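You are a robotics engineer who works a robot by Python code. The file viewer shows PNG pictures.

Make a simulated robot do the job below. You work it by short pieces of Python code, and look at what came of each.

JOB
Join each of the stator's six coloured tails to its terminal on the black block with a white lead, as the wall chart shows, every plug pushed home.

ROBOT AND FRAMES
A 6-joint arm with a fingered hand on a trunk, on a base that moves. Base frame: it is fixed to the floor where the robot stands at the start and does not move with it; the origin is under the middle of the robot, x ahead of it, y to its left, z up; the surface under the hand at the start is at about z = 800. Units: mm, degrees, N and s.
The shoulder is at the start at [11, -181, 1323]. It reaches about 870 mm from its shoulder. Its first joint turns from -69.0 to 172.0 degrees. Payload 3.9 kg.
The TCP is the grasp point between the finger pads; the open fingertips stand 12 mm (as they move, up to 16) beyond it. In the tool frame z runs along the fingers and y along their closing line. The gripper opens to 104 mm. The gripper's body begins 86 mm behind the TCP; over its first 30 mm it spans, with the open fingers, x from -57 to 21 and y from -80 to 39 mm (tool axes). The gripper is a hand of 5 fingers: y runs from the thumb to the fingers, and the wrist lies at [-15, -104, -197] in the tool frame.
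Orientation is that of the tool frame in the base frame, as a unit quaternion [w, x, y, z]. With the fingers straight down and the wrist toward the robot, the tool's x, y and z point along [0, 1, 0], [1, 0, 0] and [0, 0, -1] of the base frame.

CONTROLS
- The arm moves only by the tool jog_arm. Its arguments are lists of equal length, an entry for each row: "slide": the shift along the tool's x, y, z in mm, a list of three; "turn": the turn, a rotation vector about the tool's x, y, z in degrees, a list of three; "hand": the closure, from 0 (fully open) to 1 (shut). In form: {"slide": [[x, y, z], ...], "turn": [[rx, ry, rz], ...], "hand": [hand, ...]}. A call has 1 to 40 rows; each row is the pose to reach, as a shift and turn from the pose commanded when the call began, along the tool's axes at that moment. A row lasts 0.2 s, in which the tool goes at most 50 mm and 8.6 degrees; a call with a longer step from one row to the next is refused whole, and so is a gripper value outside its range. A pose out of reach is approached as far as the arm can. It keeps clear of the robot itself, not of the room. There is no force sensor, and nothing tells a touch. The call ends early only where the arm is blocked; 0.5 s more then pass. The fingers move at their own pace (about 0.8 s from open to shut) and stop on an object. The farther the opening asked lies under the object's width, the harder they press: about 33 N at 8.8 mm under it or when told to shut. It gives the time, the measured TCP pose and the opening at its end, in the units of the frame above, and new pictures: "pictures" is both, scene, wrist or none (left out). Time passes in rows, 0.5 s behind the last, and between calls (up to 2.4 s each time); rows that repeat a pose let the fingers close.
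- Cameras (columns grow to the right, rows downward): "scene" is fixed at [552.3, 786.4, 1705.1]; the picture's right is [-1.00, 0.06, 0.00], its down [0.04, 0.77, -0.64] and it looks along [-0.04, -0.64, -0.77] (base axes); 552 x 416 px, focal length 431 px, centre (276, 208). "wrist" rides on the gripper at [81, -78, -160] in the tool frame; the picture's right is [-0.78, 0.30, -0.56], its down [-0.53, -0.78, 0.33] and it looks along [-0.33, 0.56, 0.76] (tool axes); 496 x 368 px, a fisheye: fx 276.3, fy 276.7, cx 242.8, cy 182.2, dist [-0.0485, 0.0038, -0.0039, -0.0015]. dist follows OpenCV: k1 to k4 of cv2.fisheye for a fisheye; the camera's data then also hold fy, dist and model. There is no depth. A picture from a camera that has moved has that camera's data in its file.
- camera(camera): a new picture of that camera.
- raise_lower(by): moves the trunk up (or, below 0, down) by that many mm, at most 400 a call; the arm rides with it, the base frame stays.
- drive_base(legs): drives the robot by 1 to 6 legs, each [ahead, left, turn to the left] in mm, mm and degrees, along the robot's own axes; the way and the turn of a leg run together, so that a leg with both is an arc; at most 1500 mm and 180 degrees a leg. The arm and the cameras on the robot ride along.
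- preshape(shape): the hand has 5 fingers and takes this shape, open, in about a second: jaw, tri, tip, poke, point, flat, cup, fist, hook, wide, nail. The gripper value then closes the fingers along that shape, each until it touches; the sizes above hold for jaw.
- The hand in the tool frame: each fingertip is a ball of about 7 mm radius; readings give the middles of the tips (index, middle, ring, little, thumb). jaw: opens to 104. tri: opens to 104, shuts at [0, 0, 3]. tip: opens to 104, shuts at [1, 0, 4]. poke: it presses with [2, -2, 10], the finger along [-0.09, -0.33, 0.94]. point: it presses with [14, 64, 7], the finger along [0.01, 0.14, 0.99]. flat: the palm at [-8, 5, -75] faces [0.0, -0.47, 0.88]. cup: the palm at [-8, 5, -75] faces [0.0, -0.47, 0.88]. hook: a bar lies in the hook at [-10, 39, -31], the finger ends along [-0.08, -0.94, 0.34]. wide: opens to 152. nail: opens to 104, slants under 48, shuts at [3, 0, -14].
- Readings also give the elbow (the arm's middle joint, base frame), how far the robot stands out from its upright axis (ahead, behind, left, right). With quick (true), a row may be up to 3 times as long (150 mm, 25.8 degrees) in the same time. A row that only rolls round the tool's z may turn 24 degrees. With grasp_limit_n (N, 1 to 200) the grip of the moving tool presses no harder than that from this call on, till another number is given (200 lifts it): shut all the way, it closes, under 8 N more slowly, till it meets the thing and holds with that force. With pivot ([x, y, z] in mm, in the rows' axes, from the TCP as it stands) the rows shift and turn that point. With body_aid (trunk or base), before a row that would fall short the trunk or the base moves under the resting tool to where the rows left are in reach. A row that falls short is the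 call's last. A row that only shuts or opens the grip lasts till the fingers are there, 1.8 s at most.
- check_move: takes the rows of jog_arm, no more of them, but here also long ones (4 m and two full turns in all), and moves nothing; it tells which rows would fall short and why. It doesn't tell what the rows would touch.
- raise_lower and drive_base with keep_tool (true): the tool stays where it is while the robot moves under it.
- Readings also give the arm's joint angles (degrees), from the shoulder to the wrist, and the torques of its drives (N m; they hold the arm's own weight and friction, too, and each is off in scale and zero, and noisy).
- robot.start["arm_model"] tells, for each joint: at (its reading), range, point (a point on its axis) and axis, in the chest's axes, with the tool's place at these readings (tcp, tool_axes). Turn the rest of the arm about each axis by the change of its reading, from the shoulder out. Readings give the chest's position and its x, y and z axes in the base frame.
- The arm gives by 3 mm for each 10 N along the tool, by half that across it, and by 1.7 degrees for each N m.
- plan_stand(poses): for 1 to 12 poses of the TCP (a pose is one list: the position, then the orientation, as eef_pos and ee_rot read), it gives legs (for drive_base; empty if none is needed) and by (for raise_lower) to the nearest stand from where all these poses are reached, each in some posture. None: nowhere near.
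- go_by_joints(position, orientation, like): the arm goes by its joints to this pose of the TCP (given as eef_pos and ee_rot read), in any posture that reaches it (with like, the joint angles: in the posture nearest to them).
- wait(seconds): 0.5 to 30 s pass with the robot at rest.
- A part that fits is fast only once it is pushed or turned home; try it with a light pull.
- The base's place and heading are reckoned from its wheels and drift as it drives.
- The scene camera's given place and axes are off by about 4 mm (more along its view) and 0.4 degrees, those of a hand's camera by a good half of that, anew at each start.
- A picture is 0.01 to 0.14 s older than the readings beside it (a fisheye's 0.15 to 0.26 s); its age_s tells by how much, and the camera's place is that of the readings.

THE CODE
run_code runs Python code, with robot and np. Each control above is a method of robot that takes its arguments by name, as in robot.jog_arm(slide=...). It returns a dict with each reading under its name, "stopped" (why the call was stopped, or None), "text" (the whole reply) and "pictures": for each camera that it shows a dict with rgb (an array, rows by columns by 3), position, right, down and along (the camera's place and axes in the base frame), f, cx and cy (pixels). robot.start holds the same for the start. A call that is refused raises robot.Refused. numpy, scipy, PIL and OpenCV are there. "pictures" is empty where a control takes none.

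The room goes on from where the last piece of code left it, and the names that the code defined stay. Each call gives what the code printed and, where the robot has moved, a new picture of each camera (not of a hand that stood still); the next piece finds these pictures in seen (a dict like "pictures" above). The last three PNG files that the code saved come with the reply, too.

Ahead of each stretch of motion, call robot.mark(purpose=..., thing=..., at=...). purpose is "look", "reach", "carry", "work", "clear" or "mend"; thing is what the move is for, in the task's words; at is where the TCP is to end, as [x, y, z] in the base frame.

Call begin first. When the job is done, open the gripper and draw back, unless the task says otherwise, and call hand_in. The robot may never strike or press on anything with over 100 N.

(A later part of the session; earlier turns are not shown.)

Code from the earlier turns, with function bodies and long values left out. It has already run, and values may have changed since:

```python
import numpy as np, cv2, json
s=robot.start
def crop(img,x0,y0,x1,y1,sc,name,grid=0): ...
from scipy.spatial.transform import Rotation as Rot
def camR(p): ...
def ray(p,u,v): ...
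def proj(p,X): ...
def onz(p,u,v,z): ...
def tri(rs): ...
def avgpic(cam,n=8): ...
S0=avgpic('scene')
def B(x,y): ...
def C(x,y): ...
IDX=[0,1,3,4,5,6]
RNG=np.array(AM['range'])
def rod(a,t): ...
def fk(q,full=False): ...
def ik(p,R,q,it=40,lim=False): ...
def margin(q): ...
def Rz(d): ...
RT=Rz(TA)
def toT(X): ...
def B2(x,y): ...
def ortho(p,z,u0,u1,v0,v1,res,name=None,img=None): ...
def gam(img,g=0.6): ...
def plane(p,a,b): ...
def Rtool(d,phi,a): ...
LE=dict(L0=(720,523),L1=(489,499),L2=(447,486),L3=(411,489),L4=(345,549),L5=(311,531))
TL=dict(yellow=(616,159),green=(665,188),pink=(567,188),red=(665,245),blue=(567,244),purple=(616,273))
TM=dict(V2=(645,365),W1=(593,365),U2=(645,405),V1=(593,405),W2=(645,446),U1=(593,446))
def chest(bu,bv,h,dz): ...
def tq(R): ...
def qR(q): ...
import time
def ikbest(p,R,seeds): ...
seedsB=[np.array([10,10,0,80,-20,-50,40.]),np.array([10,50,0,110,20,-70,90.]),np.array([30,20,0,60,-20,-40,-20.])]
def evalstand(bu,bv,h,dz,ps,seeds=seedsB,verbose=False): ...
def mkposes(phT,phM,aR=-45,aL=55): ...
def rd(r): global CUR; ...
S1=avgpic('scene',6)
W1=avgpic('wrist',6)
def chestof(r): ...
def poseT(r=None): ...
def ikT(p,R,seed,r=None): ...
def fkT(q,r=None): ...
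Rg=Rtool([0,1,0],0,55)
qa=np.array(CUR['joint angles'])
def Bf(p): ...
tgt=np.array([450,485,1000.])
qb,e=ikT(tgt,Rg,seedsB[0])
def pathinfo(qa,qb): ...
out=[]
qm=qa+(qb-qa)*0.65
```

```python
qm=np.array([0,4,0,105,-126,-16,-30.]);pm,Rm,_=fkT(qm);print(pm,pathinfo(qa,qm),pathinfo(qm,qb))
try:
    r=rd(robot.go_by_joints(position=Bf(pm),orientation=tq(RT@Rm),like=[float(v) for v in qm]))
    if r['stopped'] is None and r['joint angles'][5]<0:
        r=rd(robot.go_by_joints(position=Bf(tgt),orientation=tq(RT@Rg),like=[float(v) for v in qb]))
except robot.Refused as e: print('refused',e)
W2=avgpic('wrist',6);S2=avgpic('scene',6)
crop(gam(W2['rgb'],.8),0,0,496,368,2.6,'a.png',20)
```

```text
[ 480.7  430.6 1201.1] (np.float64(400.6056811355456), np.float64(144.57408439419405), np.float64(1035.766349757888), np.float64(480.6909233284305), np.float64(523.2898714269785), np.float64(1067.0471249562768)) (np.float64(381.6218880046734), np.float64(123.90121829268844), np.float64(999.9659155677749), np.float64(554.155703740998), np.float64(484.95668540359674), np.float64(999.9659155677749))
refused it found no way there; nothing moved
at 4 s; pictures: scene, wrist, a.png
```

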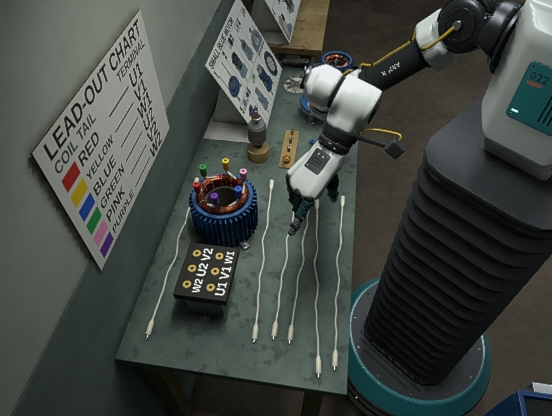

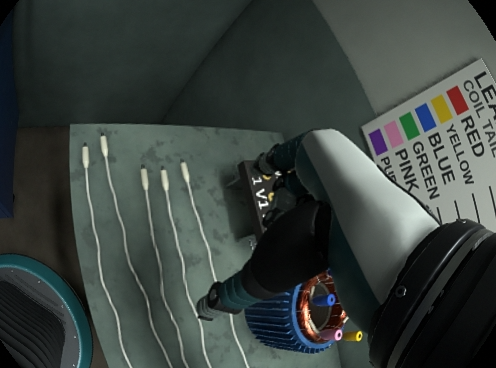

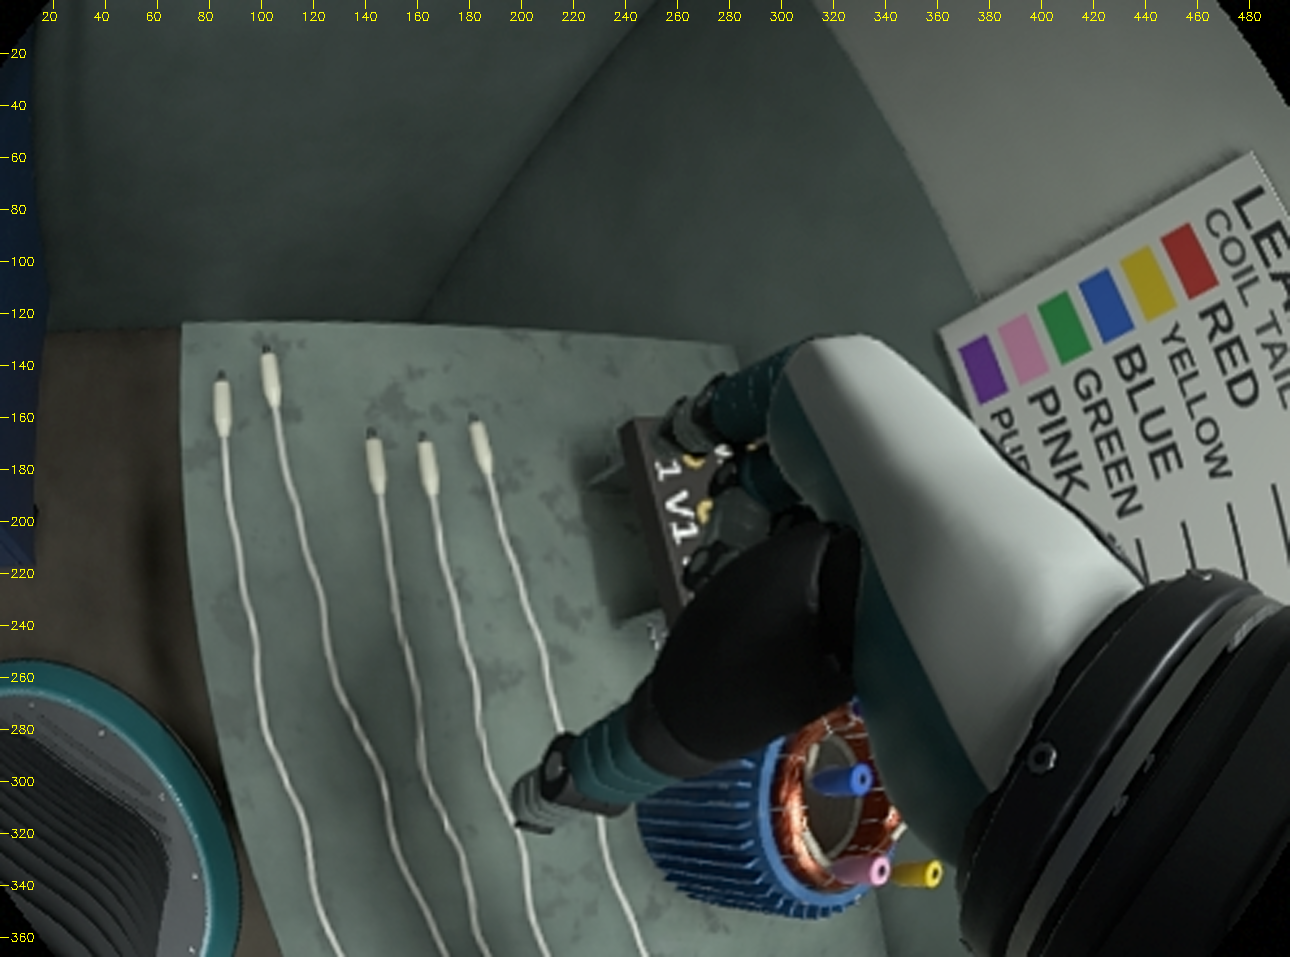

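```python
CMD=list(poseT())
def rows(poses,base=None):
    p0,R0=base or CMD
    return [[float(v) for v in R0.T@(p-p0)] for p,R in poses],[[float(v) for v in np.degrees(Rot.from_matrix(R0.T@R).as_rotvec())] for p,R in poses]
def chk(poses,h=0.7):
    sl,tu=rows(poses)
    try: return robot.check_move(slide=sl,turn=tu,hand=[h]*len(sl))
    except robot.Refused as e: return {'text':'REFUSED '+str(e)}
seedsA=np.array(CUR['joint angles'])
for k,p,R in [('pre',tgt,Rg),('mid',pm,Rm)]+mkposes(-65,80):
    qA,eA=ikT(p,R,seedsA);qB,eB=ikT(p,R,seedsB[0])
    print(k,'A',qA[IDX],round(eA),'B',qB[IDX],round(eB),'elbB',fk(qB,True)[2][2]);print('   ',chk([(p,R)])['text'].replace('\n',' | '))
```

```text
1 is at the shoulder); short by 136.0 mm and 31.0 degrees; no clear posture reaches the last pose from here; it does with the base 71.0 mm ahead and 71.0 to the left; it does with the tool turned by [3.0, 12.0, 9.0] degrees about the base axes; with body_aid the robot looks for a place from which the rows are in reach) | fingertips at the last pose, as now bent (base frame): [[563.0, 314.0, 805.0], [495.0, 292.0, 840.0], [489.0, 275.0, 838.0], [484.0, 263.0, 837.0], [448.0, 338.0, 805.0]]
Le A [  -6.7   23.5   95.3 -175.7   41.7 -105.1] 0 B [ -6.6   2.5  93.  -15.  -39.3  72.8] 0 elbB [  31.5 -193.1 -330.2]
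    would fall short: row 1 (row 1: joint 4 at its end (1 is at the shoulder); short by 81.0 mm and 18.0 degrees; another posture of the arm reaches the last pose; with body_aid the robot looks for a place from which the rows are in reach) | fingertips at the last pose, as now bent (base frame): [[604.0, 264.0, 805.0], [536.0, 242.0, 840.0], [529.0, 226.0, 838.0], [525.0, 213.0, 837.0], [488.0, 289.0, 805.0]]
R1 A [ -12.2   36.2   99.6 -199.2   96.1 -139.1] 0 B [-11.5  17.6  87.6 -37.8 -85.6  44.9] 0 elbB [   6.3 -278.7 -313.1]
    would fall short: row 1 (row 1: joint 4 at its end (1 is at the shoulder); short by 231.0 mm and 38.0 degrees; another posture of the arm reaches the last pose; with body_aid the robot looks for a place from which the rows are in reach) | fingertips at the last pose, as now bent (base frame): [[578.0, -62.0, 805.0], [523.0, -21.0, 846.0], [519.0, -26.0, 863.0], [516.0, -29.0, 876.0], [462.0, -38.0, 805.0]]
R3 A [ -25.5   27.2  116.2 -209.7  102.5 -137.7] 0 B [-24.7   6.1 100.6 -49.6 -86.9  46.4] 0 elbB [ -70.7 -213.3 -309.8]
    would fall short: row 1 (row 1: joint 4 at its end (1 is at the shoulder); short by 260.0 mm and 44.0 degrees; another posture of the arm reaches the last pose; with body_aid the robot looks for a place from which the rows are in reach) | fingertips at the last pose, as now bent (base frame): [[467.0, -49.0, 805.0], [412.0, -8.0, 846.0], [408.0, -13.0, 863.0], [405.0, -16.0, 876.0], [352.0, -25.0, 805.0]]
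R4 A [ -19.7   11.5  115.9 -225.1  101.4 -147.9] 0 B [-18.4  -4.4  96.4 -59.7 -86.7  43.7] 0 elbB [ -36.2 -153.1 -321. ]
    would fall short: row 1 (row 1: joint 4 at its end (1 is at the shoulder); short by 254.0 mm and 49.0 degrees; another posture of the arm reaches the last pose; with body_aid the robot looks for a place from which the rows are in reach) | fingertips at the last pose, as now bent (base frame): [[457.0, 18.0, 805.0], [402.0, 58.0, 846.0], [398.0, 53.0, 863.0], [396.0, 51.0, 876.0], [342.0, 42.0, 805.0]]
R5 A [ -30.3    0.7  123.3 -235.1   96.  -148.3] 0 B [-28.7 -13.1 101.8 -68.3 -82.   46.7] 0 elbB [ -89.1 -103.5 -295.7]
    would fall short: row 1 (row 1: joint 4 at its end (1 is at the shoulder); short by 281.0 mm and 51.0 degrees; another posture of the arm reaches the last pose; with body_aid the robot looks for a place from which the rows are in reach) | fingertips at the last pose, as now bent (base frame): [[385.0, 12.0, 805.0], [330.0, 53.0, 846.0], [326.0, 48.0, 863.0], [323.0, 45.0, 876.0], [269.0, 36.0, 805.0]]
yellow A [  -8.2   70.4  120.  -166.4  101.   -26.2] 0 B [ -8.2  36.4 118.8 -19.3 -99.  137.1] 0 elbB [  31.3 -374.4 -265.8]
    would fall short: row 1 (row 1: joint 4 at its end (1 is at the shoulder); short by 78.0 mm and 32.0 degrees; another posture of the arm reaches the last pose; with body_aid the robot looks for a place from which the rows are in reach) | fingertips at the last pose, as now bent (base frame): [[649.0, -25.0, 1029.0], [595.0, 26.0, 1058.0], [578.0, 25.0, 1052.0], [565.0, 24.0, 1049.0], [622.0, 90.0, 1029.0]]
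green A [   3.4   58.9  110.2 -175.    98.5  -41.3] 0 B [  3.5  32.1 106.7 -21.4 -94.  130.7] 0 elbB [  86.5 -354.  -275.9]
    would fall short: row 1 (row 1: joint 4 at its end (1 is at the shoulder); short by 113.0 mm and 44.0 degrees; another posture of the arm reaches the last pose; with body_aid the robot looks for a place from which the rows are in reach) | fingertips at the last pose, as now bent (base frame): [[703.0, -7.0, 1029.0], [649.0, 44.0, 1058.0], [632.0, 43.0, 1052.0], [619.0, 42.0, 1049.0], [676.0, 108.0, 1030.0]]
pink A [  -4.5   57.4  128.5 -178.   112.3  -35.1] 0 B [  -4.8   20.   121.8  -34.5 -100.   125.6] 0 elbB [  43.7 -291.7 -310.4]
    would fall short: row 1 (row 1: joint 4 at its end (1 is at the shoulder); short by 118.0 mm and 60.0 degrees; another posture of the arm reaches the last pose; with body_aid the robot looks for a place from which the rows are in reach) | fingertips at the last pose, as now bent (base frame): [[607.0, 13.0, 1029.0], [553.0, 64.0, 1058.0], [536.0, 63.0, 1052.0], [523.0, 62.0, 1049.0], [580.0, 128.0, 1029.0]]
purple A [  12.5   34.1  115.1 -199.5  107.6  -58.7] 0 B [ 13.1  10.4 102.6 -42.1 -93.5 120.6] 0 elbB [ 142.3 -238.2 -308.5]
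    would fall short: row 1 (row 1: joint 4 at its end (1 is at the shoulder); short by 138.0 mm and 71.0 degrees; another posture of the arm reaches the last pose; with body_aid the robot looks for a place from which the rows are in reach) | fingertips at the last pose, as now bent (base frame): [[673.0, 86.0, 1030.0], [618.0, 137.0, 1058.0], [601.0, 136.0, 1052.0], [588.0, 135.0, 1049.0], [646.0, 201.0, 1030.0]]
red A [  13.1   43.4  107.5 -189.4  101.6  -53.8] 0 B [ 13.6  20.3  98.8 -32.2 -91.9 124. ] 0 elbB [ 141.6 -293.1 -292.7]
    would fall short: row 1 (row 1: joint 4 at its end (1 is at the shoulder); short by 149.0 mm and 62.0 degrees; another posture of the arm reaches the last pose; with body_aid the robot looks for a place from which the rows are in reach) | fingertips at the last pose, as now bent (base frame): [[715.0, 49.0, 1030.0], [661.0, 100.0, 1058.0], [643.0, 99.0, 1052.0], [631.0, 98.0, 1049.0], [688.0, 164.0, 1030.0]]
U1 A [  14.4   16.    91.4 -188.    46.9 -220.8] 0 B [ 14.8  -2.   83.4 -29.3 -40.  -36.3] 0 elbB [ 153.2 -167.1 -310.5]
    would fall short: row 1 (row 1: joint 6 at its end (1 is at the shoulder); short by 211.0 mm and 49.0 degrees; another posture of the arm reaches the last pose; with body_aid the robot looks for a place from which the rows are in reach) | fingertips at the last pose, as now bent (base frame): [[694.0, 370.0, 925.0], [638.0, 325.0, 960.0], [640.0, 322.0, 978.0], [639.0, 319.0, 991.0], [650.0, 260.0, 925.0]]
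W2 A [  20.5   19.9   80.6 -182.6   41.7 -223.2] 0 B [ 20.8   3.6  74.7 -24.1 -37.1 -36. ] 0 elbB [ 184.9 -199.  -296.4]
    would fall short: row 1 (row 1: joint 6 at its end (1 is at the shoulder); short by 244.0 mm and 49.0 degrees; another posture of the arm reaches the last pose; with body_aid the robot looks for a place from which the rows are in reach) | fingertips at the last pose, as now bent (base frame): [[745.0, 359.0, 925.0], [689.0, 315.0, 960.0], [691.0, 311.0, 978.0], [690.0, 309.0, 991.0], [701.0, 250.0, 925.0]]
W1 A [   3.6   29.   101.7 -180.8   47.5 -213.2] 0 B [  3.8   6.4  97.2 -20.1 -42.7 -37.4] 0 elbB [  91.2 -215.5 -324.4]
    would fall short: row 1 (row 1: joint 6 at its end (1 is at the shoulder); short by 183.0 mm and 45.0 degrees; another posture of the arm reaches the last pose; with body_aid the robot looks for a place from which the rows are in reach) | fingertips at the last pose, as now bent (base frame): [[677.0, 291.0, 925.0], [622.0, 246.0, 960.0], [623.0, 242.0, 978.0], [623.0, 240.0, 991.0], [634.0, 181.0, 925.0]]
V2 A [   9.4   31.9   91.1 -174.7   42.  -217.2] 0 B [  9.5  12.2  89.1 -14.5 -40.1 -37.1] 0 elbB [ 122.4 -248.2 -312.3]
    would fall short: row 1 (row 1: joint 6 at its end (1 is at the shoulder); short by 216.0 mm and 45.0 degrees; another posture of the arm reaches the last pose; with body_aid the robot looks for a place from which the rows are in reach) | fingertips at the last pose, as now bent (base frame): [[728.0, 280.0, 925.0], [673.0, 235.0, 960.0], [674.0, 232.0, 978.0], [674.0, 230.0, 991.0], [684.0, 170.0, 925.0]]
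at 4 s; pictures: scene, wrist
```

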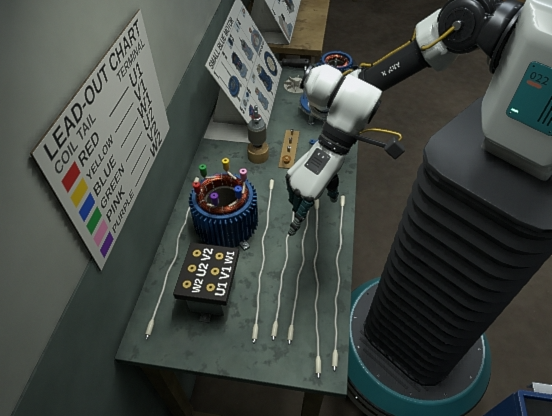

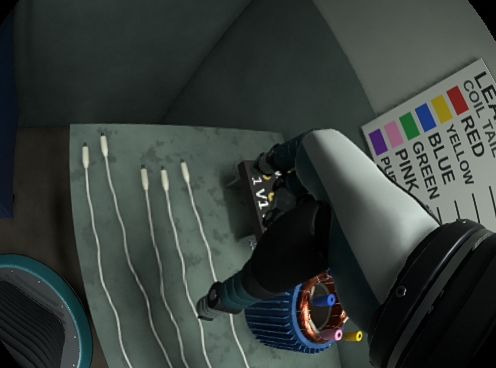

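```python
def verdict(t):
    t=t.split('| fingertips')[0].split('\nfingertips')[0]
    if 'no clear posture' in t: return 'NO '+t.split('no clear posture reaches the last pose from here')[1][:150]
    if 'another posture' in t: return 'other posture'
    return t[:200]
for k,p,R in [('pre',tgt,Rg),('mid',pm,Rm)]+mkposes(-65,80)[:4]:
    qB,eB=ikT(p,R,seedsB[0]);qA,eA=ikT(p,R,seedsA)
    print(k,'A',qA[IDX],'B',qB[IDX],fk(qB,True)[2][2],verdict(chk([(p,R)])['text']))
crop(gam(S0['rgb']),340,0,552,250,4.5,'a.png',10);crop(gam(S1['rgb']),340,0,552,250,4.5,'b.png',10)
```

```text
pre A [  11.5   11.7  115.8 -181.6   79.6 -113.7] B [ 11.6 -17.  110.  -25.7 -71.7  56.5] [ 132.8  -81.4 -302.5] NO ; it does with the base 0.0 mm ahead and 100.0 to the left; it does with the tool turned by [3.0, 12.0, 9.0] degrees about the base axes; with body_ai
mid A [  -1.8    3.6  125.1 -236.6   15.4 -281.9] B [  -0.    4.  105. -126.  -16.  -30.] [  69.5 -201.5 -328.4] other posture
L1 A [  10.4    9.3   79.3 -185.3   42.1 -111.4] B [ 10.8  -6.3  72.1 -27.3 -36.7  77.4] [ 130.9 -141.9 -315.9] other posture
L3 A [   0.3    2.    92.5 -193.5   45.5 -110. ] B [  0.9 -15.1  81.9 -36.3 -36.9  77.6] [  74.7  -92.3 -317.7] NO ; it does with the base -71.0 mm ahead and 71.0 to the left; it does with the tool turned by [12.0, 6.0, 6.0] degrees about the base axes; with body_a
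Ld A [  -6.7   12.7   98.8 -185.    45.1 -107.1] B [ -6.4  -8.1  92.3 -25.3 -38.7  72.4] [  32.7 -132.  -327.5] NO ; it does with the base 71.0 mm ahead and 71.0 to the left; it does with the tool turned by [3.0, 12.0, 9.0] degrees about the base axes; with body_ai
Le A [  -6.7   23.5   95.3 -175.7   41.7 -105.1] B [ -6.6   2.5  93.  -15.  -39.3  72.8] [  31.5 -193.1 -330.2] other posture
at 4 s; pictures: scene, wrist, a.png, b.png
```

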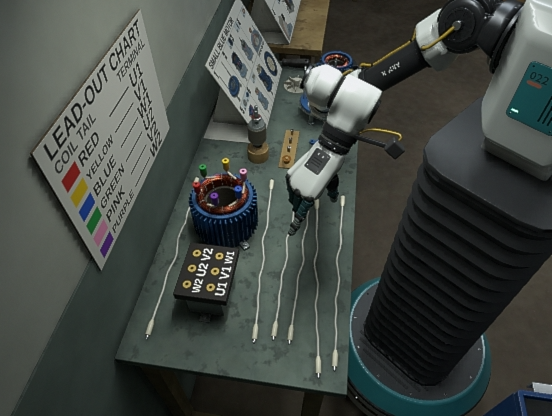

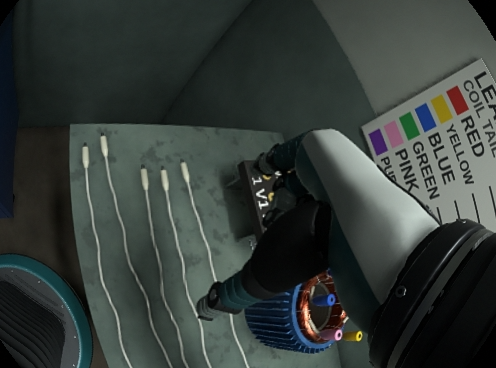

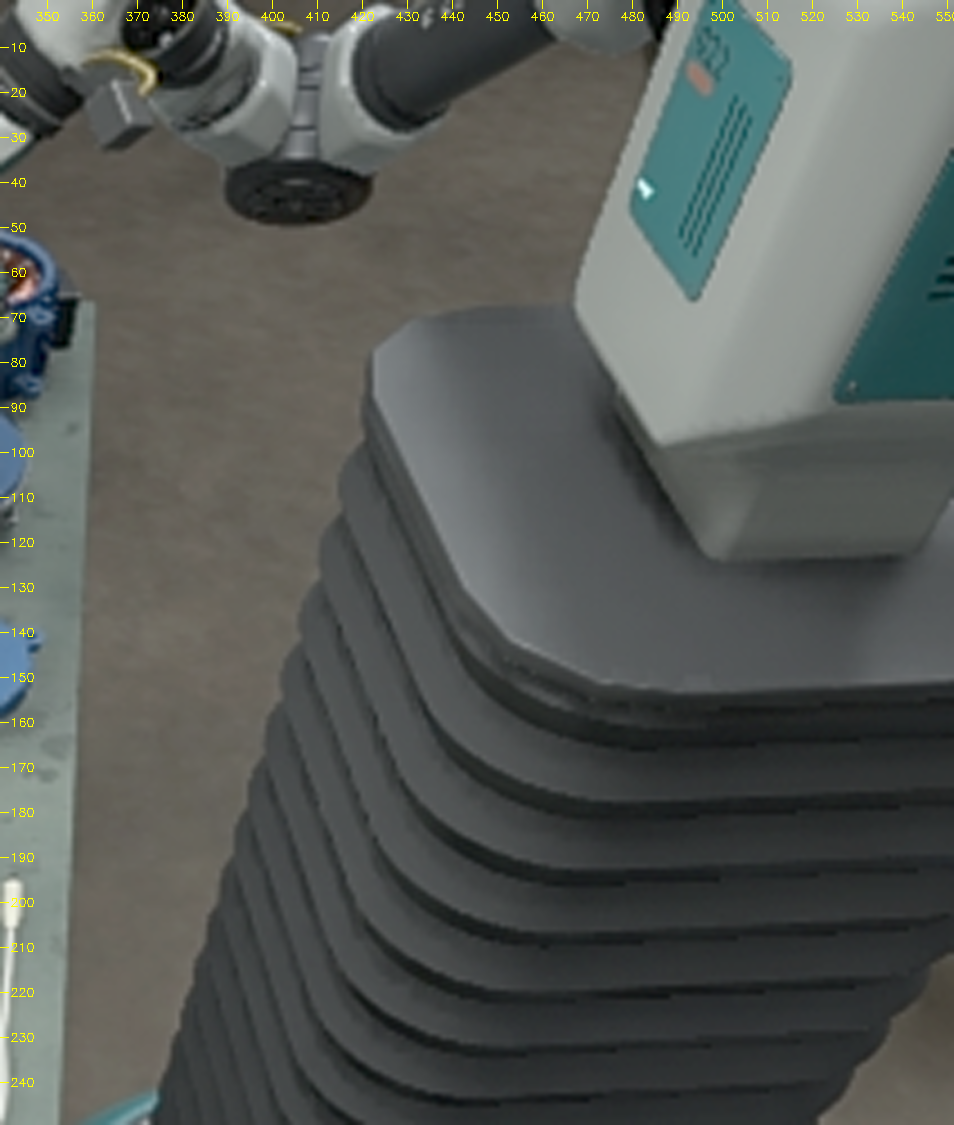

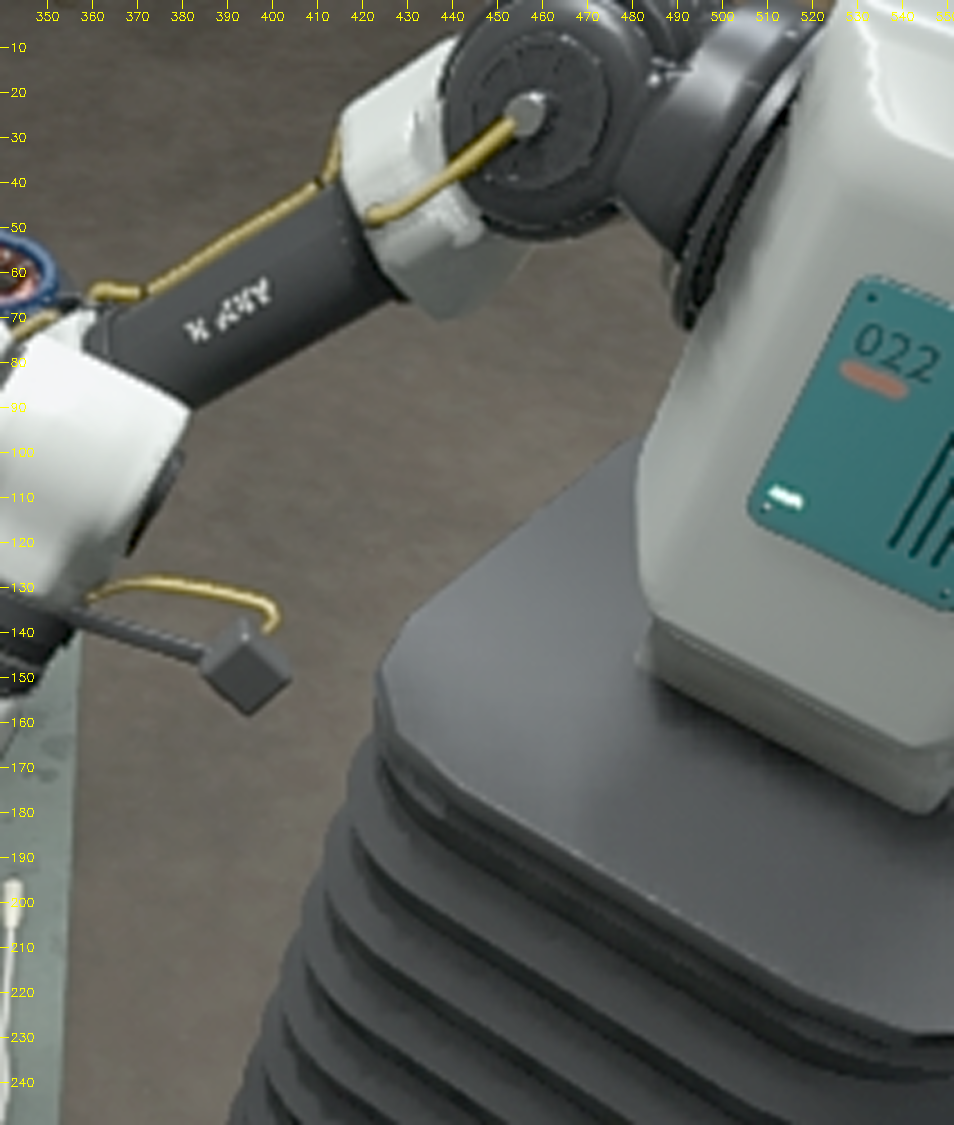

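```python
def inrobot(p,r):
    x,y,h=r['robot x, y, heading'];return x,y,h
def rray(p,r,u,v):
    x,y,h=r['robot x, y, heading'];o,d=ray(p,u,v);return Rz(h).T@(o-[x,y,0]),Rz(h).T@d
def D(x,y): return (340+x/4.5-.5,y/4.5-.5)
for n,a,b in [('panel bl',D(645,190),D(785,497)),('foot fl',D(715,560),D(925,812)),('col fr',D(373,352),D(410,618)),('col fr2',D(373,395),D(380,668)),('col fl',D(510,640),D(925,1033))]:
    print(n,tri([rray(S0,s,*a),rray(S1,CUR,*b)]))
t=time.time()
def probe(j1,j2,j4):
    qs=[qa+(np.array([j1,j2,0,j4,-100,60,-100.])-qa)*t for t in (0.25,0.5,0.75,1)]
    return chk([fkT(q)[:2] for q in qs])
for j2 in (10,0,-10):
    rr=probe(10,j2,90);print(j2,rr['text'][:330],rr.keys())
print(time.time()-t)
```

```text
panel bl (array([  74.7,  -29.6, 1233.4]), [0.489376527109184, 0.4893765271095688])
foot fl (array([  25.5,   70.8, 1096.2]), [0.23464001114693503, 0.23464001114711242])
col fr (array([ 121.9, -134.9, 1103. ]), [23.368065479342466, 23.36806547934247])
col fr2 (array([ 110.7, -145.3, 1063.5]), [19.730411962036232, 19.730411962036374])
col fl (array([ 145. ,  124.4, 1099.1]), [0.0467177949672612, 0.046717794967389])
10 every row is in reach
fingertips at the last pose, as now bent (base frame): [[454.0, 505.0, 1032.0], [444.0, 432.0, 1061.0], [433.0, 421.0, 1053.0], [425.0, 411.0, 1047.0], [414.0, 448.0, 1127.0]] dict_keys(['stopped', 'text', 'every row is in reach', 'fingertips at the last pose, as now bent (base frame)', 'pictures'])
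0 every row is in reach
fingertips at the last pose, as now bent (base frame): [[409.0, 550.0, 1065.0], [404.0, 473.0, 1084.0], [392.0, 463.0, 1076.0], [384.0, 454.0, 1070.0], [382.0, 480.0, 1155.0]] dict_keys(['stopped', 'text', 'every row is in reach', 'fingertips at the last pose, as now bent (base frame)', 'pictures'])
-10 would fall short: row 4 (row 4: the arm would meet the robot's body; short by 3.0 mm and 2.0 degrees; the last pose is in reach with the trunk moved by -150.0 mm; with body_aid the robot looks for a place from which the rows are in reach)
fingertips at the last pose, as now bent (base frame): [[367.0, 589.0, 1107.0], [366.0, 510 dict_keys(['stopped', 'text', 'would fall short', 'fingertips at the last pose, as now bent (base frame)', 'pictures'])
0.7869555950164795
at 4 s; pictures: scene, wrist
```

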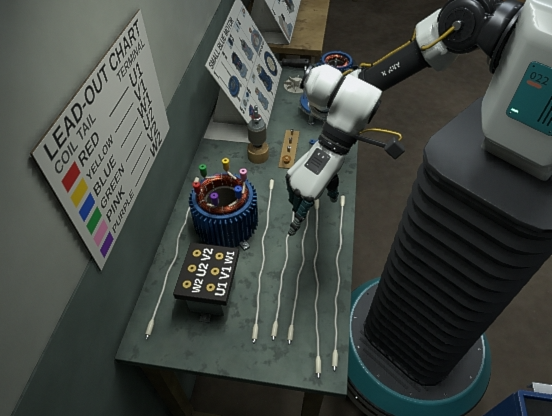

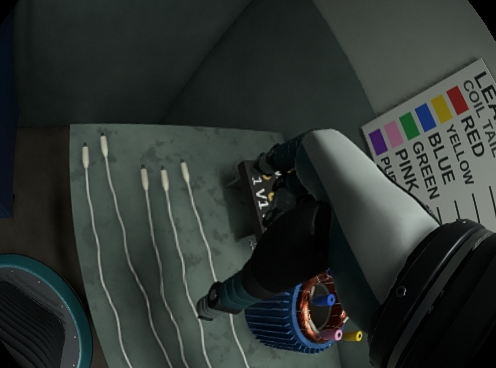

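```python
t=time.time()
J1s=[-35,-20,-5,10,25,40];J4s=[50,75,100,125]
J2MIN=np.zeros((len(J1s),len(J4s)))
def probe2(j1,j4):
    j2s=np.arange(30,-24,-2.)
    qs=[qa+(np.array([j1,30,0,j4,-100,60,-100.])-qa)*t for t in (0.25,0.5,0.75)]+[np.array([j1,j2,0,j4,-100,60,-100.]) for j2 in j2s]
    rr=chk([fkT(q)[:2] for q in qs]);tx=rr['text']
    if 'every row' in tx: return -23,''
    import re
    n=int(re.search(r'rows? (\d+)',tx).group(1))
    return (j2s[n-4]+1 if n>=4 else 99),tx[tx.find('(row'):][:60]
for i,j1 in enumerate(J1s):
    o=[probe2(j1,j4) for j4 in J4s];J2MIN[i]=[x[0] for x in o];print(j1,J2MIN[i],[x[1][8:45] for x in o])
print(time.time()-t)
```

```text
-35 [19. 27. 31. -1.] [" the arm would meet the robot's body;", "the arm would meet the robot's body; ", "the arm would meet the robot's body; ", " the arm would meet the robot's body;"]
-20 [19.  3.  1.  1.] [" the arm would meet the robot's body;", " the arm would meet the robot's body;", " the arm would meet the robot's body;", " the arm would meet the robot's body;"]
-5 [3. 1. 1. 1.] [" the arm would meet the robot's body;", " the arm would meet the robot's body;", " the arm would meet the robot's body;", " the arm would meet the robot's body;"]
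10 [-9. -9. -9. -9.] [" the arm would meet the robot's body;", " the arm would meet the robot's body;", " the arm would meet the robot's body;", " the arm would meet the robot's body;"]
25 [-11. -11. -11. -11.] [" the arm would meet the robot's body;", " the arm would meet the robot's body;", " the arm would meet the robot's body;", " the arm would meet the robot's body;"]
40 [-17. -17. -17. -15.] [" the arm would meet the robot's body;", " the arm would meet the robot's body;", " the arm would meet the robot's body;", " the arm would meet the robot's body;"]
23.108141899108887
at 4 s; pictures: scene, wrist
```

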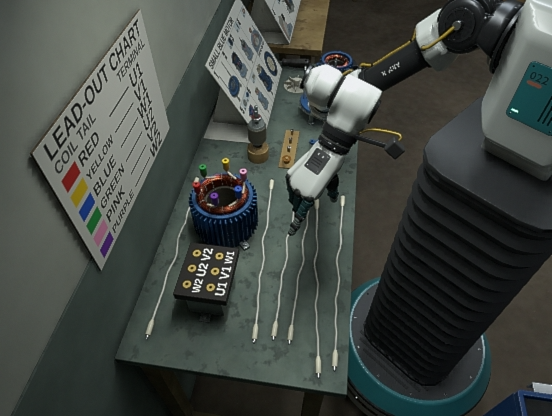

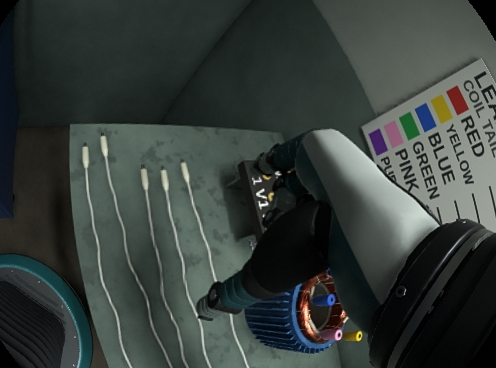

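```python
def j2min(j1): return np.interp(j1,[-35,-5,10,25,40,60],[1,1,-9,-11,-16,-23])
def margin(q):
    m=np.minimum(q-RNG[:,0],RNG[:,1]-q)[IDX];m[1]=min(m[1],q[1]-j2min(q[0]));m[2]=min(m[2],q[3]-25);return m
def mk2(phT,phM,aR=-45,aL=55):
    ps=[]
    for k in ('L1','L3','L4','L5'): ps.append((k,np.r_[LE[k],806],Rtool([0,1,0],0,aL)))
    ps.append(('L3up',np.r_[LE['L3'],900],Rtool([0,1,0],0,aL)))
    for k,v in dict(R1=(521,58),R3=(433,88),R5=(397,194)).items(): ps.append((k,np.r_[v,806],Rtool([0,-1,0] if k!='R5' else [-.6,-.8,0],0 if k!='R5' else -37,aR)))
    for k in ('yellow','green','pink','purple'): ps.append((k,np.r_[TL[k],1040],Rtool([0,0,-1],phT,aR)))
    for k in ('U1','W2','W1'): ps.append((k,np.r_[TM[k],940],Rtool([0,0,-1],phM,aL)))
    return ps
ps=mk2(-80,70)
res=[];t=time.time()
for bu in (-150,-100,-50,0):
 for bv in (0,70,140,210):
  for h in (45,55,65,75,85):
    o=evalstand(bu,bv,h,30,ps);res.append((o.min(),bu,bv,h,30,np.sort(o)[:5],[ps[i][0] for i in np.argsort(o)[:5]]))
res.sort(key=lambda r:-r[0])
for r_ in res[:14]:print(r_[1:])
evalstand(*res[0][1:5],ps,verbose=True);print(time.time()-t)
```

```text
(-150, 140, 65, 30, array([ 0.6,  6.4,  9.4, 10. , 11.3]), ['W2', 'L5', 'pink', 'L4', 'R5'])
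(-100, 140, 65, 30, array([-1.7,  3. ,  3.2,  4.4,  9.4]), ['L5', 'pink', 'R5', 'L4', 'yellow'])
(-150, 210, 55, 30, array([-1.8,  4.4,  9.9, 13.8, 14.2]), ['L5', 'L4', 'W2', 'R5', 'L3up'])
(-50, 0, 75, 30, array([-3.5, -0.7, -0.5,  0.4,  2.6]), ['pink', 'yellow', 'L1', 'W2', 'R5'])
(-50, 70, 65, 30, array([-4.5, -0.3,  1.6,  2.5,  3.8]), ['L5', 'L4', 'R5', 'pink', 'L3up'])
(-100, 140, 55, 30, array([-5.9, -1.9,  3.9,  5.9,  6.6]), ['L5', 'L4', 'L3up', 'L3', 'W2'])
(0, 0, 75, 30, array([-6.5, -5.8, -4. , -1.5,  1.2]), ['pink', 'yellow', 'R5', 'L5', 'green'])
(-100, 70, 75, 30, array([-6.6, -2.4,  1.6,  7.3,  9. ]), ['yellow', 'pink', 'R5', 'L5', 'purple'])
(-50, 70, 75, 30, array([-8.3, -5.6, -4.6,  1.4,  2.4]), ['pink', 'yellow', 'R5', 'L5', 'purple'])
(-100, 70, 65, 30, array([-9.2, -2.2,  0.9,  4.4,  5.2]), ['W2', 'L1', 'L5', 'R5', 'L4'])
(-50, 70, 55, 30, array([-9.6, -6.7, -5.2, -4.7, -4.5]), ['L5', 'W2', 'L1', 'L3up', 'L4'])
(-50, 140, 65, 30, array([-9.8, -2.6, -1.9, -1.8,  1.7]), ['L5', 'L4', 'R5', 'pink', 'L3up'])
(0, 70, 65, 30, array([-9.9, -5.6, -3.9, -3. ,  0.5]), ['L5', 'L4', 'L3up', 'R5', 'L3'])
(-100, 210, 55, 30, array([-10.8,  -3.6,   4.5,   5.6,   7. ]), ['L5', 'L4', 'L3up', 'L3', 'R5'])
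L1 [ 26.6  14.5  37.  -19.9 -20.2  91.9] 12.0
L3 [ 12.5   9.4  60.  -25.1 -30.9  95.5] 18.7
L4 [ 16.3   0.2  55.3 -40.1 -32.6 103.9] 10.0
L5 [ 10.   -2.6  64.  -41.7 -35.2 102.9] 6.4
L3up [  9.8  11.4  83.  -14.5 -49.9  84.7] 20.3
R1 [ -2.   31.8  58.9 -22.  -74.8  54.7] 32.8
R3 [ -9.3  24.   75.3 -28.1 -86.4  56.1] 23.0
R5 [  25.2   15.9   36.9  -23.8 -103.7   76.6] 11.3
yellow [ -0.6  50.5  88.8  -4.3 -98.2 156.2] 15.8
green [ 16.4  43.3  70.  -14.3 -89.4 146.7] 25.3
pink [   0.9   43.2   95.5  -12.1 -105.6  153.8] 9.4
purple [ 25.5  30.3  68.4 -28.4 -94.6 144.1] 20.4
U1 [ 29.1  18.9  49.3 -37.2 -33.2  -3.2] 24.3
W2 [ 41.2  22.1  25.6 -47.8 -20.6   7. ] 0.6
W1 [ 13.9  26.6  68.1 -25.5 -37.8  -5.8] 36.1
29.55947709083557
at 4 s; pictures: none, as the robot has not moved
```

```python
crop(gam(W1['rgb'],.5),0,0,120,368,3,'a.png',20)
for px in ((14,215),(17,128),(13,40)):
    print(px,[toT(onz(W1,*px,z)) for z in (0,100,400,800)])
print('floor/wall',toT(onz(W1,40,127,0)),toT(onz(W1,65,126,0)))
def mkL(phM):
    ps=[('L0',np.r_[LE['L0'],806],Rtool([0,1,0],0,75))]
    for k in ('L1','L3','L4','L5'): ps.append((k,np.r_[LE[k],806],Rtool([0,1,0],0,55)))
    ps.append(('L3up',np.r_[LE['L3'],900],Rtool([0,1,0],0,55)));ps.append(('L5up',np.r_[LE['L5'],880],Rtool([0,1,0],0,55)))
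    for k in ('U1','W2','W1','V2'): ps.append((k,np.r_[TM[k],940],Rtool([0,0,-1],phM,55)))
    return ps
ps=mkL(80);res=[]
for bu in (-60,-30,0,30):
 for bv in (140,175,200):
  for h in (70,80,90,100):
   for dz in (25,-50):
    o=evalstand(bu,bv,h,dz,ps);res.append((o.min(),bu,bv,h,dz,np.sort(o)[:5],[ps[i][0] for i in np.argsort(o)[:5]]))
res.sort(key=lambda r:-r[0])
for r_ in res[:12]:print(r_[1:])
evalstand(*res[0][1:5],ps,verbose=True)
```

```text
(14, 215) [array([  0.6, 640.8,   0. ]), array([ 23.3, 616.2, 100. ]), array([ 91.4, 542.2, 400. ]), array([182.2, 443.5, 800. ])]
(17, 128) [array([  -0. , 1064.5,    0. ]), array([  22.8, 1005.3,  100. ]), array([ 91. , 827.5, 400. ]), array([182. , 590.4, 800. ])]
(13, 40) [array([-184.8, 1711.2,    0. ]), array([-147. , 1599.1,  100. ]), array([ -33.4, 1262.9,  400. ]), array([117.9, 814.7, 800. ])]
floor/wall [ 133.5 1062.3    0. ] [ 272.1 1062.1    0. ]
(0, 175, 80, 25, array([-15.1, -10.8,  -9.5,  -6.1,   5.8]), ['L5up', 'L5', 'L0', 'L4', 'L3'])
(0, 200, 80, 25, array([-15.2, -10.6,  -5.7,   7. ,   8.9]), ['L5up', 'L5', 'L4', 'L3', 'L0'])
(30, 140, 80, 25, array([-20.1, -15. ,  -9.7,  -7. ,  -1.3]), ['L5up', 'L5', 'L4', 'L0', 'L3up'])
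(30, 175, 80, 25, array([-20.9, -15.2, -10.4,   0.2,   1. ]), ['L5up', 'L5', 'L4', 'L3up', 'L3'])
(30, 200, 80, 25, array([-21.4, -15.2, -10.2,   1.6,   2. ]), ['L5up', 'L5', 'L4', 'L3up', 'L3'])
(-30, 200, 70, -50, array([-23.7, -18. , -12.1,   3.7,   4.9]), ['L5up', 'L5', 'L4', 'L3', 'L3up'])
(30, 175, 70, 25, array([-28.8, -21.3, -18.5, -17.1, -10.5]), ['L5up', 'L5', 'L0', 'L4', 'L3up'])
(30, 200, 70, 25, array([-29.3, -21.2, -16.9,  -9.2,  -5.6]), ['L5up', 'L5', 'L4', 'L3up', 'L3'])
(0, 175, 70, -50, array([-30.7, -23.7, -17.6,  -5.6,  -3.9]), ['L5up', 'L5', 'L4', 'L3up', 'L3'])
(0, 200, 70, -50, array([-31.5, -23.8, -17.5,  -3.5,  -2.2]), ['L5up', 'L5', 'L4', 'L3up', 'L3'])
(30, 140, 70, -50, array([-35.7, -28.1, -19.8, -13.5, -11. ]), ['L5up', 'L5', 'L4', 'L3up', 'L3'])
(30, 175, 70, -50, array([-37.9, -28.9, -22.9, -13.8,  -9.7]), ['L5up', 'L5', 'L4', 'L3up', 'L3'])
L0 [ 36.3  30.5  15.5  -8.4 -27.9  78.5] -9.5
L1 [-12.6  17.5  84.6 -29.7 -42.  118.3] 16.5
L3 [-16.9   6.8  91.2 -40.1 -44.7 117.9] 5.8
L4 [ -8.8  -5.1  84.7 -51.  -46.  116.6] -6.1
L5 [-12.9  -9.8  87.4 -56.7 -45.1 117.8] -10.8
L3up [-18.5   8.3 111.5 -30.5 -60.3 104.8] 7.3
L5up [-13.8 -14.1 103.2 -50.3 -53.6 101.6] -15.1
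U1 [-17.1  34.2 100.7 -29.  -53.9  12.6] 33.2
W2 [-16.   41.2  93.7 -24.4 -48.5  16.3] 40.2
W1 [-39.6  50.7 108.4 -31.9 -55.6  38.1] 26.4
V2 [-41.9  60.4 100.9 -29.2 -50.2  48.3] 24.1
at 4 s; pictures: a.png
```

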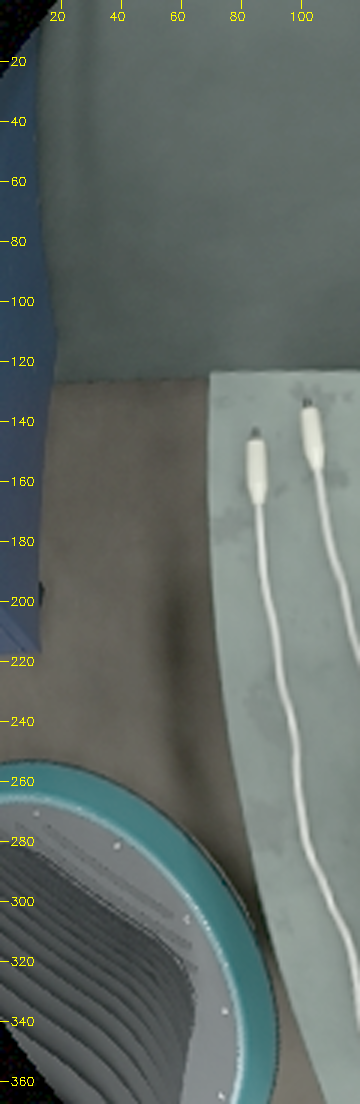

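```python
ps=mkL(80);res=[]
for bu in (-120,-80,-40,0):
 for bv in (240,290):
  for h in (55,65,75,85):
   for dz in (25,-50,-120):
    o=evalstand(bu,bv,h,dz,ps);res.append((np.sort(o)[0],bu,bv,h,dz,np.sort(o)[:5],[ps[i][0] for i in np.argsort(o)[:5]],o[1:].min()))
res.sort(key=lambda r:-r[0])
for r_ in res[:8]:print(r_[1:])
res.sort(key=lambda r:-r[-1])
for r_ in res[:8]:print(r_[1:])
ps=mk2(-80,70);res=[]
for bu in (-180,-140,-100,-60):
 for bv in (210,250,290):
  for h in (45,52,60,68):
    o=evalstand(bu,bv,h,30,ps);res.append((o.min(),bu,bv,h,30,np.sort(o)[:5],[ps[i][0] for i in np.argsort(o)[:5]]))
res.sort(key=lambda r:-r[0])
print('single')
for r_ in res[:8]:print(r_[1:])
```

```text
(0, 240, 75, 25, array([-19.2, -13.1,  -8.3,   5.4,   6.8]), ['L5up', 'L5', 'L4', 'L3', 'L3up'], np.float64(-19.213574676293003))
(-40, 240, 65, -50, array([-25.9, -19.4, -13.5,   3.8,   5.3]), ['L5up', 'L5', 'L4', 'L3', 'L3up'], np.float64(-25.85640818302565))
(0, 290, 65, 25, array([-26.3, -17.6, -13.3,   0.9,   1.4]), ['L5up', 'L5', 'L4', 'L3up', 'L3'], np.float64(-26.32167936058844))
(0, 240, 65, 25, array([-27.5, -19.5, -15.3, -12. ,  -4.7]), ['L5up', 'L5', 'L4', 'L0', 'L3up'], np.float64(-27.528343609021334))
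(-40, 290, 55, -50, array([-34.5, -25.9, -20. ,  -1.9,  -1.5]), ['L5up', 'L5', 'L4', 'L3up', 'L3'], np.float64(-34.53120207504458))
(0, 290, 55, 25, array([-34.6, -24.2, -20.3, -17.2, -10. ]), ['L5up', 'L5', 'L4', 'L0', 'L3up'], np.float64(-34.587289554958396))
(0, 240, 65, -50, array([-37.5, -27.6, -21.2,  -6.4,  -4.2]), ['L5up', 'L5', 'L4', 'L3up', 'L3'], np.float64(-37.485038478927514))
(-40, 240, 55, -120, array([-44.6, -35.9, -27.1,  -8.7,  -5.6]), ['L5up', 'L5', 'L4', 'L3', 'L3up'], np.float64(-44.572147476924634))
(-120, 240, 75, 25, array([-188.6,    5.9,    7.2,    9.7,   15.3]), ['L0', 'L5', 'L5up', 'L4', 'W1'], np.float64(5.943824740052364))
(-120, 290, 65, 25, array([-185.4,    0.7,    1. ,    4.4,   18.1]), ['L0', 'L5up', 'L5', 'L4', 'L3'], np.float64(0.6741210597615186))
(-80, 240, 75, 25, array([-151.9,   -1.4,   -0.3,    4. ,   10.1]), ['L0', 'L5up', 'L5', 'L4', 'W1'], np.float64(-1.3502033072800326))
(-120, 240, 65, 25, array([-207.2,   -3.8,   -2.4,    2.1,   13.3]), ['L0', 'L5up', 'L5', 'L4', 'L3'], np.float64(-3.7760059656432077))
(-120, 240, 65, -50, array([-170.1,   -5. ,   -3.8,    1.2,   17.1]), ['L0', 'L5up', 'L5', 'L4', 'L3'], np.float64(-5.023700969633303))
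(-80, 290, 65, 25, array([-146.4,   -7.8,   -5.1,   -1.2,   13.3]), ['L0', 'L5up', 'L5', 'L4', 'L3'], np.float64(-7.833705787329121))
(-120, 290, 55, 25, array([-203.5,   -9.8,   -7.3,   -3.4,    8.6]), ['L0', 'L5up', 'L5', 'L4', 'L3'], np.float64(-9.782133375033828))
(-40, 240, 75, 25, array([-124.6,  -10.2,   -6.7,   -2. ,   10.6]), ['L0', 'L5up', 'L5', 'L4', 'V2'], np.float64(-10.238203235592767))
single
(-180, 250, 60, 30, array([ 4. ,  4. ,  6.5, 10.4, 14.5]), ['L5', 'pink', 'yellow', 'L4', 'R5'])
(-180, 210, 60, 30, array([ 1.6,  5.4, 11.4, 11.9, 16.8]), ['W2', 'L5', 'L4', 'R5', 'pink'])
(-180, 290, 52, 30, array([ 0.2,  6.5, 15. , 17.6, 17.7]), ['L5', 'L4', 'W2', 'R5', 'L3'])
(-180, 250, 52, 30, array([-1.1,  0.9,  7.1,  8.8, 17.4]), ['W2', 'L5', 'L4', 'R5', 'L3'])
(-140, 210, 60, 30, array([-1.6,  5.3,  9. , 11. , 11.2]), ['L5', 'L4', 'R5', 'yellow', 'pink'])
(-180, 290, 45, 30, array([-3.1, -2.7,  3.9,  6.1, 13.9]), ['W2', 'L5', 'L4', 'R5', 'R1'])
(-140, 210, 52, 30, array([-4.8,  1.2,  9.2, 10.5, 10.9]), ['L5', 'L4', 'W2', 'L3up', 'L3'])
(-140, 250, 52, 30, array([-6.5,  0.4, 10.9, 11.1, 13.1]), ['L5', 'L4', 'L3', 'L3up', 'R5'])
at 4 s; pictures: none, as the robot has not moved
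```

```python
ps=mkL(80);res=[]
ps.append(('purple+',np.r_[TL['purple'],1030],Rtool([0,0,-1],30,70)))
pL0=[('L0',np.r_[LE['L0'],806],Rtool([0,1,0],0,75)),('L0u',np.r_[710,540,950],Rtool([0,1,0],0,75))]
for bu in (-160,-130,-100,-70):
 for bv in (220,255,290):
  for h in (65,72,79,86):
    o=evalstand(bu,bv,h,30,ps[1:])
    l0=[(evalstand(bu,bv,h,dz,pL0).min(),dz) for dz in (-100,-200,-300)]
    res.append((min(o.min(),max(l0)[0]+10),bu,bv,h,np.sort(o)[:4],[ps[1+i][0] for i in np.argsort(o)[:4]],[round(x[0]) for x in l0]))
res.sort(key=lambda r:-r[0])
for r_ in res[:14]:print(r_[1:])
```

```text
(-130, 255, 72, array([ 5.8,  7. ,  9.3, 22.2]), ['L5', 'L5up', 'L4', 'L3'], [-140, 5, 7])
(-130, 220, 79, array([ 5.4,  9.6, 12. , 13.2]), ['W1', 'L5', 'L5up', 'L4'], [-143, 5, 5])
(-130, 290, 65, array([ 2.5,  2.7,  5.6, 18.9]), ['L5', 'L5up', 'L4', 'L3'], [-132, 3, 6])
(-100, 255, 72, array([ 0.9,  1.4,  5.2, 18.7]), ['L5up', 'L5', 'L4', 'L3'], [2, 27, 27])
(-100, 220, 72, array([-1.5, -0.5,  3.2, 15.7]), ['L5up', 'L5', 'L4', 'L3'], [-118, 15, 15])
(-100, 290, 65, array([-3.4, -1.9,  1.7, 15.5]), ['L5up', 'L5', 'L4', 'L3'], [-1, 25, 26])
(-70, 255, 72, array([-5.5, -3.3,  0.9, 14.7]), ['L5up', 'L5', 'L4', 'L3'], [23, 28, 20])
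(-100, 255, 65, array([-6.3, -4.2, -0.7, 12.2]), ['L5up', 'L5', 'L4', 'L3'], [-110, 14, 15])
(-70, 220, 72, array([-7.4, -4.9, -0.8, 11.9]), ['L5up', 'L5', 'L4', 'L3'], [11, 31, 24])
(-100, 220, 65, array([-8.6, -6.1, -0.2,  9.2]), ['L5up', 'L5', 'L4', 'L3'], [-140, -8, -3])
(-70, 290, 65, array([-9.8, -6.4, -2.6, 11.7]), ['L5up', 'L5', 'L4', 'L3'], [22, 28, 20])
(-70, 255, 65, array([-12.2,  -8.5,  -4.7,   8.5]), ['L5up', 'L5', 'L4', 'L3'], [11, 30, 24])
(-70, 220, 65, array([-14. , -10.1,  -5.5,   5.6]), ['L5up', 'L5', 'L4', 'L3'], [-104, 20, 20])
(-160, 290, 72, array([12.7, 15.8, 16.5, 16.6]), ['L5', 'L4', 'W1', 'L5up'], [-158, -115, -104])
at 4 s; pictures: none, as the robot has not moved
```

```python
robot.mark(purpose='reach',thing="first white lead's left plug",at=Bf([489,499,806]))
r=rd(robot.drive_base(legs=[[16,143,20]]));print(r['robot x, y, heading'],toT(np.r_[r['robot x, y, heading'][:2],0]),r['chest position'],r['trunk travel left (down, up)'])
W3=avgpic('wrist',6);S3=avgpic('scene',6);R3_=CUR
CMD=list(poseT())
qa=np.array(CUR['joint angles'])
tgt=np.array([465,490,950.]);qb,e=ikT(tgt,Rg,seedsB[0]);print(qb,e,margin(qb))
out=[]
for j1 in (-10,0,10):
 for j2 in (18,28,38):
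  for j4 in (85,100,115):
   for j5 in (-130,-100,-70,-40):
    for j7 in (-30,20):
     qm=np.array([j1,j2,0,j4,j5,-18,j7*1.])
     A=pathinfo(qa,qm);Bq=pathinfo(qm,qb)
     if A[2]>980 and Bq[2]>930 and max(A[1],Bq[1])<170: out.append((A[0]+Bq[0],qm,fkT(qm)[0],np.array(A),np.array(Bq)))
out.sort(key=lambda o:o[0])
for o in out[:8]:print(*o)
print(pathinfo(qa,qb))
```

```text
t 5.6 T [ 185.6  556.9 1066. ] gap 103.9 q [  15.    39.   132.6 -143.4  102.  -154.2] stop None
[-74.8, 275.9, 60.1] [-129.2  255.     0. ] [-86.1, 248.1, 1322.7] [-425.0, 32.0]
[-29.5  60.6   0.  111.    1.2 -51.  129.4] 0.0009844295300360554 [ 36.5  59.6  33.  162.8  64.   42.6]
615.5879438926677 [ -10.   38.    0.  100. -130.  -18.   20.] [ 344.5  622.9 1118.2] [ 332.1  120.8  989.6  344.5  690.7 1068.7] [283.4  59.8 950.  471.4 622.9 950. ]
635.4322629425405 [ -10.   38.    0.  100. -130.  -18.  -30.] [ 316.6  626.3 1134.3] [ 301.2  112.3  989.6  316.6  688.  1067.4] [334.2  82.5 950.  474.5 626.3 950. ]
660.5233414555983 [ -10.   38.    0.  100. -100.  -18.   20.] [ 395.2  611.9 1111.8] [ 430.8  140.6  992.7  395.2  682.4 1069.1] [229.7  35.4 950.  470.  611.9 950. ]
676.4426922025332 [ -10.   28.    0.  100. -100.  -18.  -30.] [ 358.9  614.  1108.8] [ 427.7  149.1  996.2  358.9  685.1 1068.6] [248.7  43.5 950.  466.9 614.  950. ]
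676.6908950008697 [   0.   38.    0.   85. -130.  -18.   20.] [ 436.2  644.2 1102.9] [ 408.1  131.9  980.3  436.2  717.8 1069.1] [268.6  66.6 950.  502.4 644.2 950. ]
681.3610788425653 [ -10.   38.    0.  100. -100.  -18.  -30.] [ 379.   613.3 1139.8] [ 409.4  135.1 1017.9  379.   679.6 1068.5] [272.   53.3 950.  476.5 613.3 950. ]
682.3439952066775 [ -10.   18.    0.  100. -100.  -18.  -30.] [ 334.1  617.  1081.5] [ 447.5  162.5  981.3  334.1  690.6 1068.8] [234.9  28.9 950.  465.  617.  950. ]
696.2902573414024 [   0.   38.    0.   85. -130.  -18.  -30.] [ 409.3  652.6 1118.7] [ 373.6  121.6  980.3  409.3  717.4 1068.6] [322.7  92.8 950.  511.8 652.6 950. ]
(np.float64(750.9061421855474), np.float64(171.05167477344597), np.float64(949.9640185762828), np.float64(464.98467407132864), np.float64(632.5399589330929), np.float64(949.9640185762828))
at 6 s; pictures: scene, wrist
```

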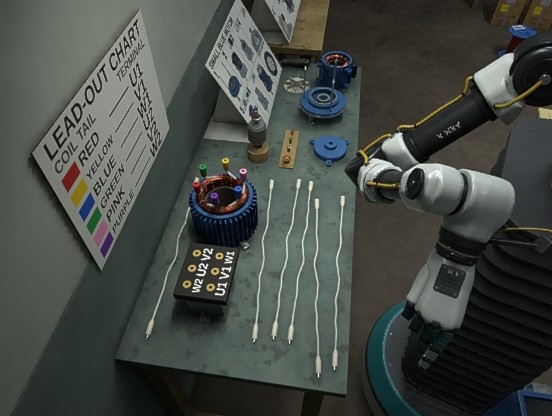

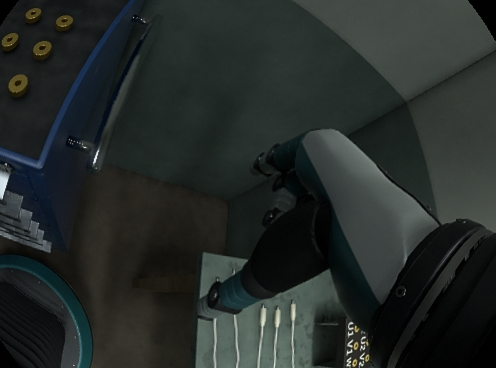

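```python
rng=np.random.default_rng(0)
def allik(p,R,n=60,r=None):
    sol=[]
    for _ in range(n):
        sd=np.array([rng.uniform(-60,90),rng.uniform(-10,120),0,rng.uniform(30,140),rng.uniform(-170,170),rng.uniform(-110,110),rng.uniform(-170,170)])
        q,e=ikT(p,R,sd,r);q=(q+180)%360-180
        if e<0.5 and margin(q).min()>-12 and not any(np.abs(q-x).max()<2 for x in sol): sol.append(q)
    return sol
for k,p,R in [('pre',tgt,Rg)]+mkL(80)[1:]:
    print(k)
    for q in allik(p,R): print('   ',q[IDX],round(margin(q).min()))
```

```text
pre
    [ -28.7   86.3  106.4 -160.    45.5  -41.8] 4
    [ -54.3  119.9  108.9 -171.7   45.1    8.1] -8
    [-29.5  60.6 111.    1.2 -51.  129.4] 33
    [-54.3  92.7 108.8  -8.7 -45.  175.8] -4
L1
    [-10.   32.2  79.2  -8.3 -32.5 106.2] 31
    [  -9.9   49.1   78.1 -166.4   31.6  -80.2] -2
L3
    [-18.3  26.   91.6 -18.7 -38.5 111.7] 25
L4
    [-11.6  32.   99.3 173.3  51.2 -76.1] -9
    [-11.3  11.3  92.  -27.3 -44.  103.8] 10
L5
    [-16.5  29.6 105.7 169.2  53.6 -74.2] -5
    [-16.1   7.5  96.7 -31.6 -44.2 104.4] 6
L3up
    [ -75.1  113.9  109.2  -15.8  -56.  -152.6] -9
    [ -24.1   66.5  110.5 -169.9   53.2  -53.4] -6
    [-24.1  38.4 110.7  -9.  -53.5 114.4] 33
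    [ -75.   141.7  111.7 -175.5   59.2   38.3] -12
L5up
    [-16.7   9.1 112.1 -24.7 -57.4  96. ] 8
U1
    [-15.9  51.   89.2 -15.3 -37.2  14.4] 50
    [ -16.1   70.9   91.6 -175.6   39.4 -165.4] -12
    [-71.  110.1  87.7 -22.6 -46.9  98.4] -5
W2
    [ -8.2  50.7  78.1  -9.5 -29.8   6.3] 50
    [-75.6 113.6  74.3 -27.6 -37.8 110.8] -10
    [  -8.1   67.3   77.3 -166.9   29.2  178.9] -7
    [-74.8 129.   81.6 174.1  43.3 -78. ] -10
W1
V2
    [-40.1  73.6  78.5 -36.6 -24.8  67.2] 26
    [ -55.4  103.    89.7  164.1   39.6 -100.8] 0
    [ -44.8   93.9   88.9  167.5   34.7 -116.6] -3
    [-61.1  92.2  77.6 -41.8 -32.9  98.5] 5
at 6 s; pictures: none, as the robot has not moved
```

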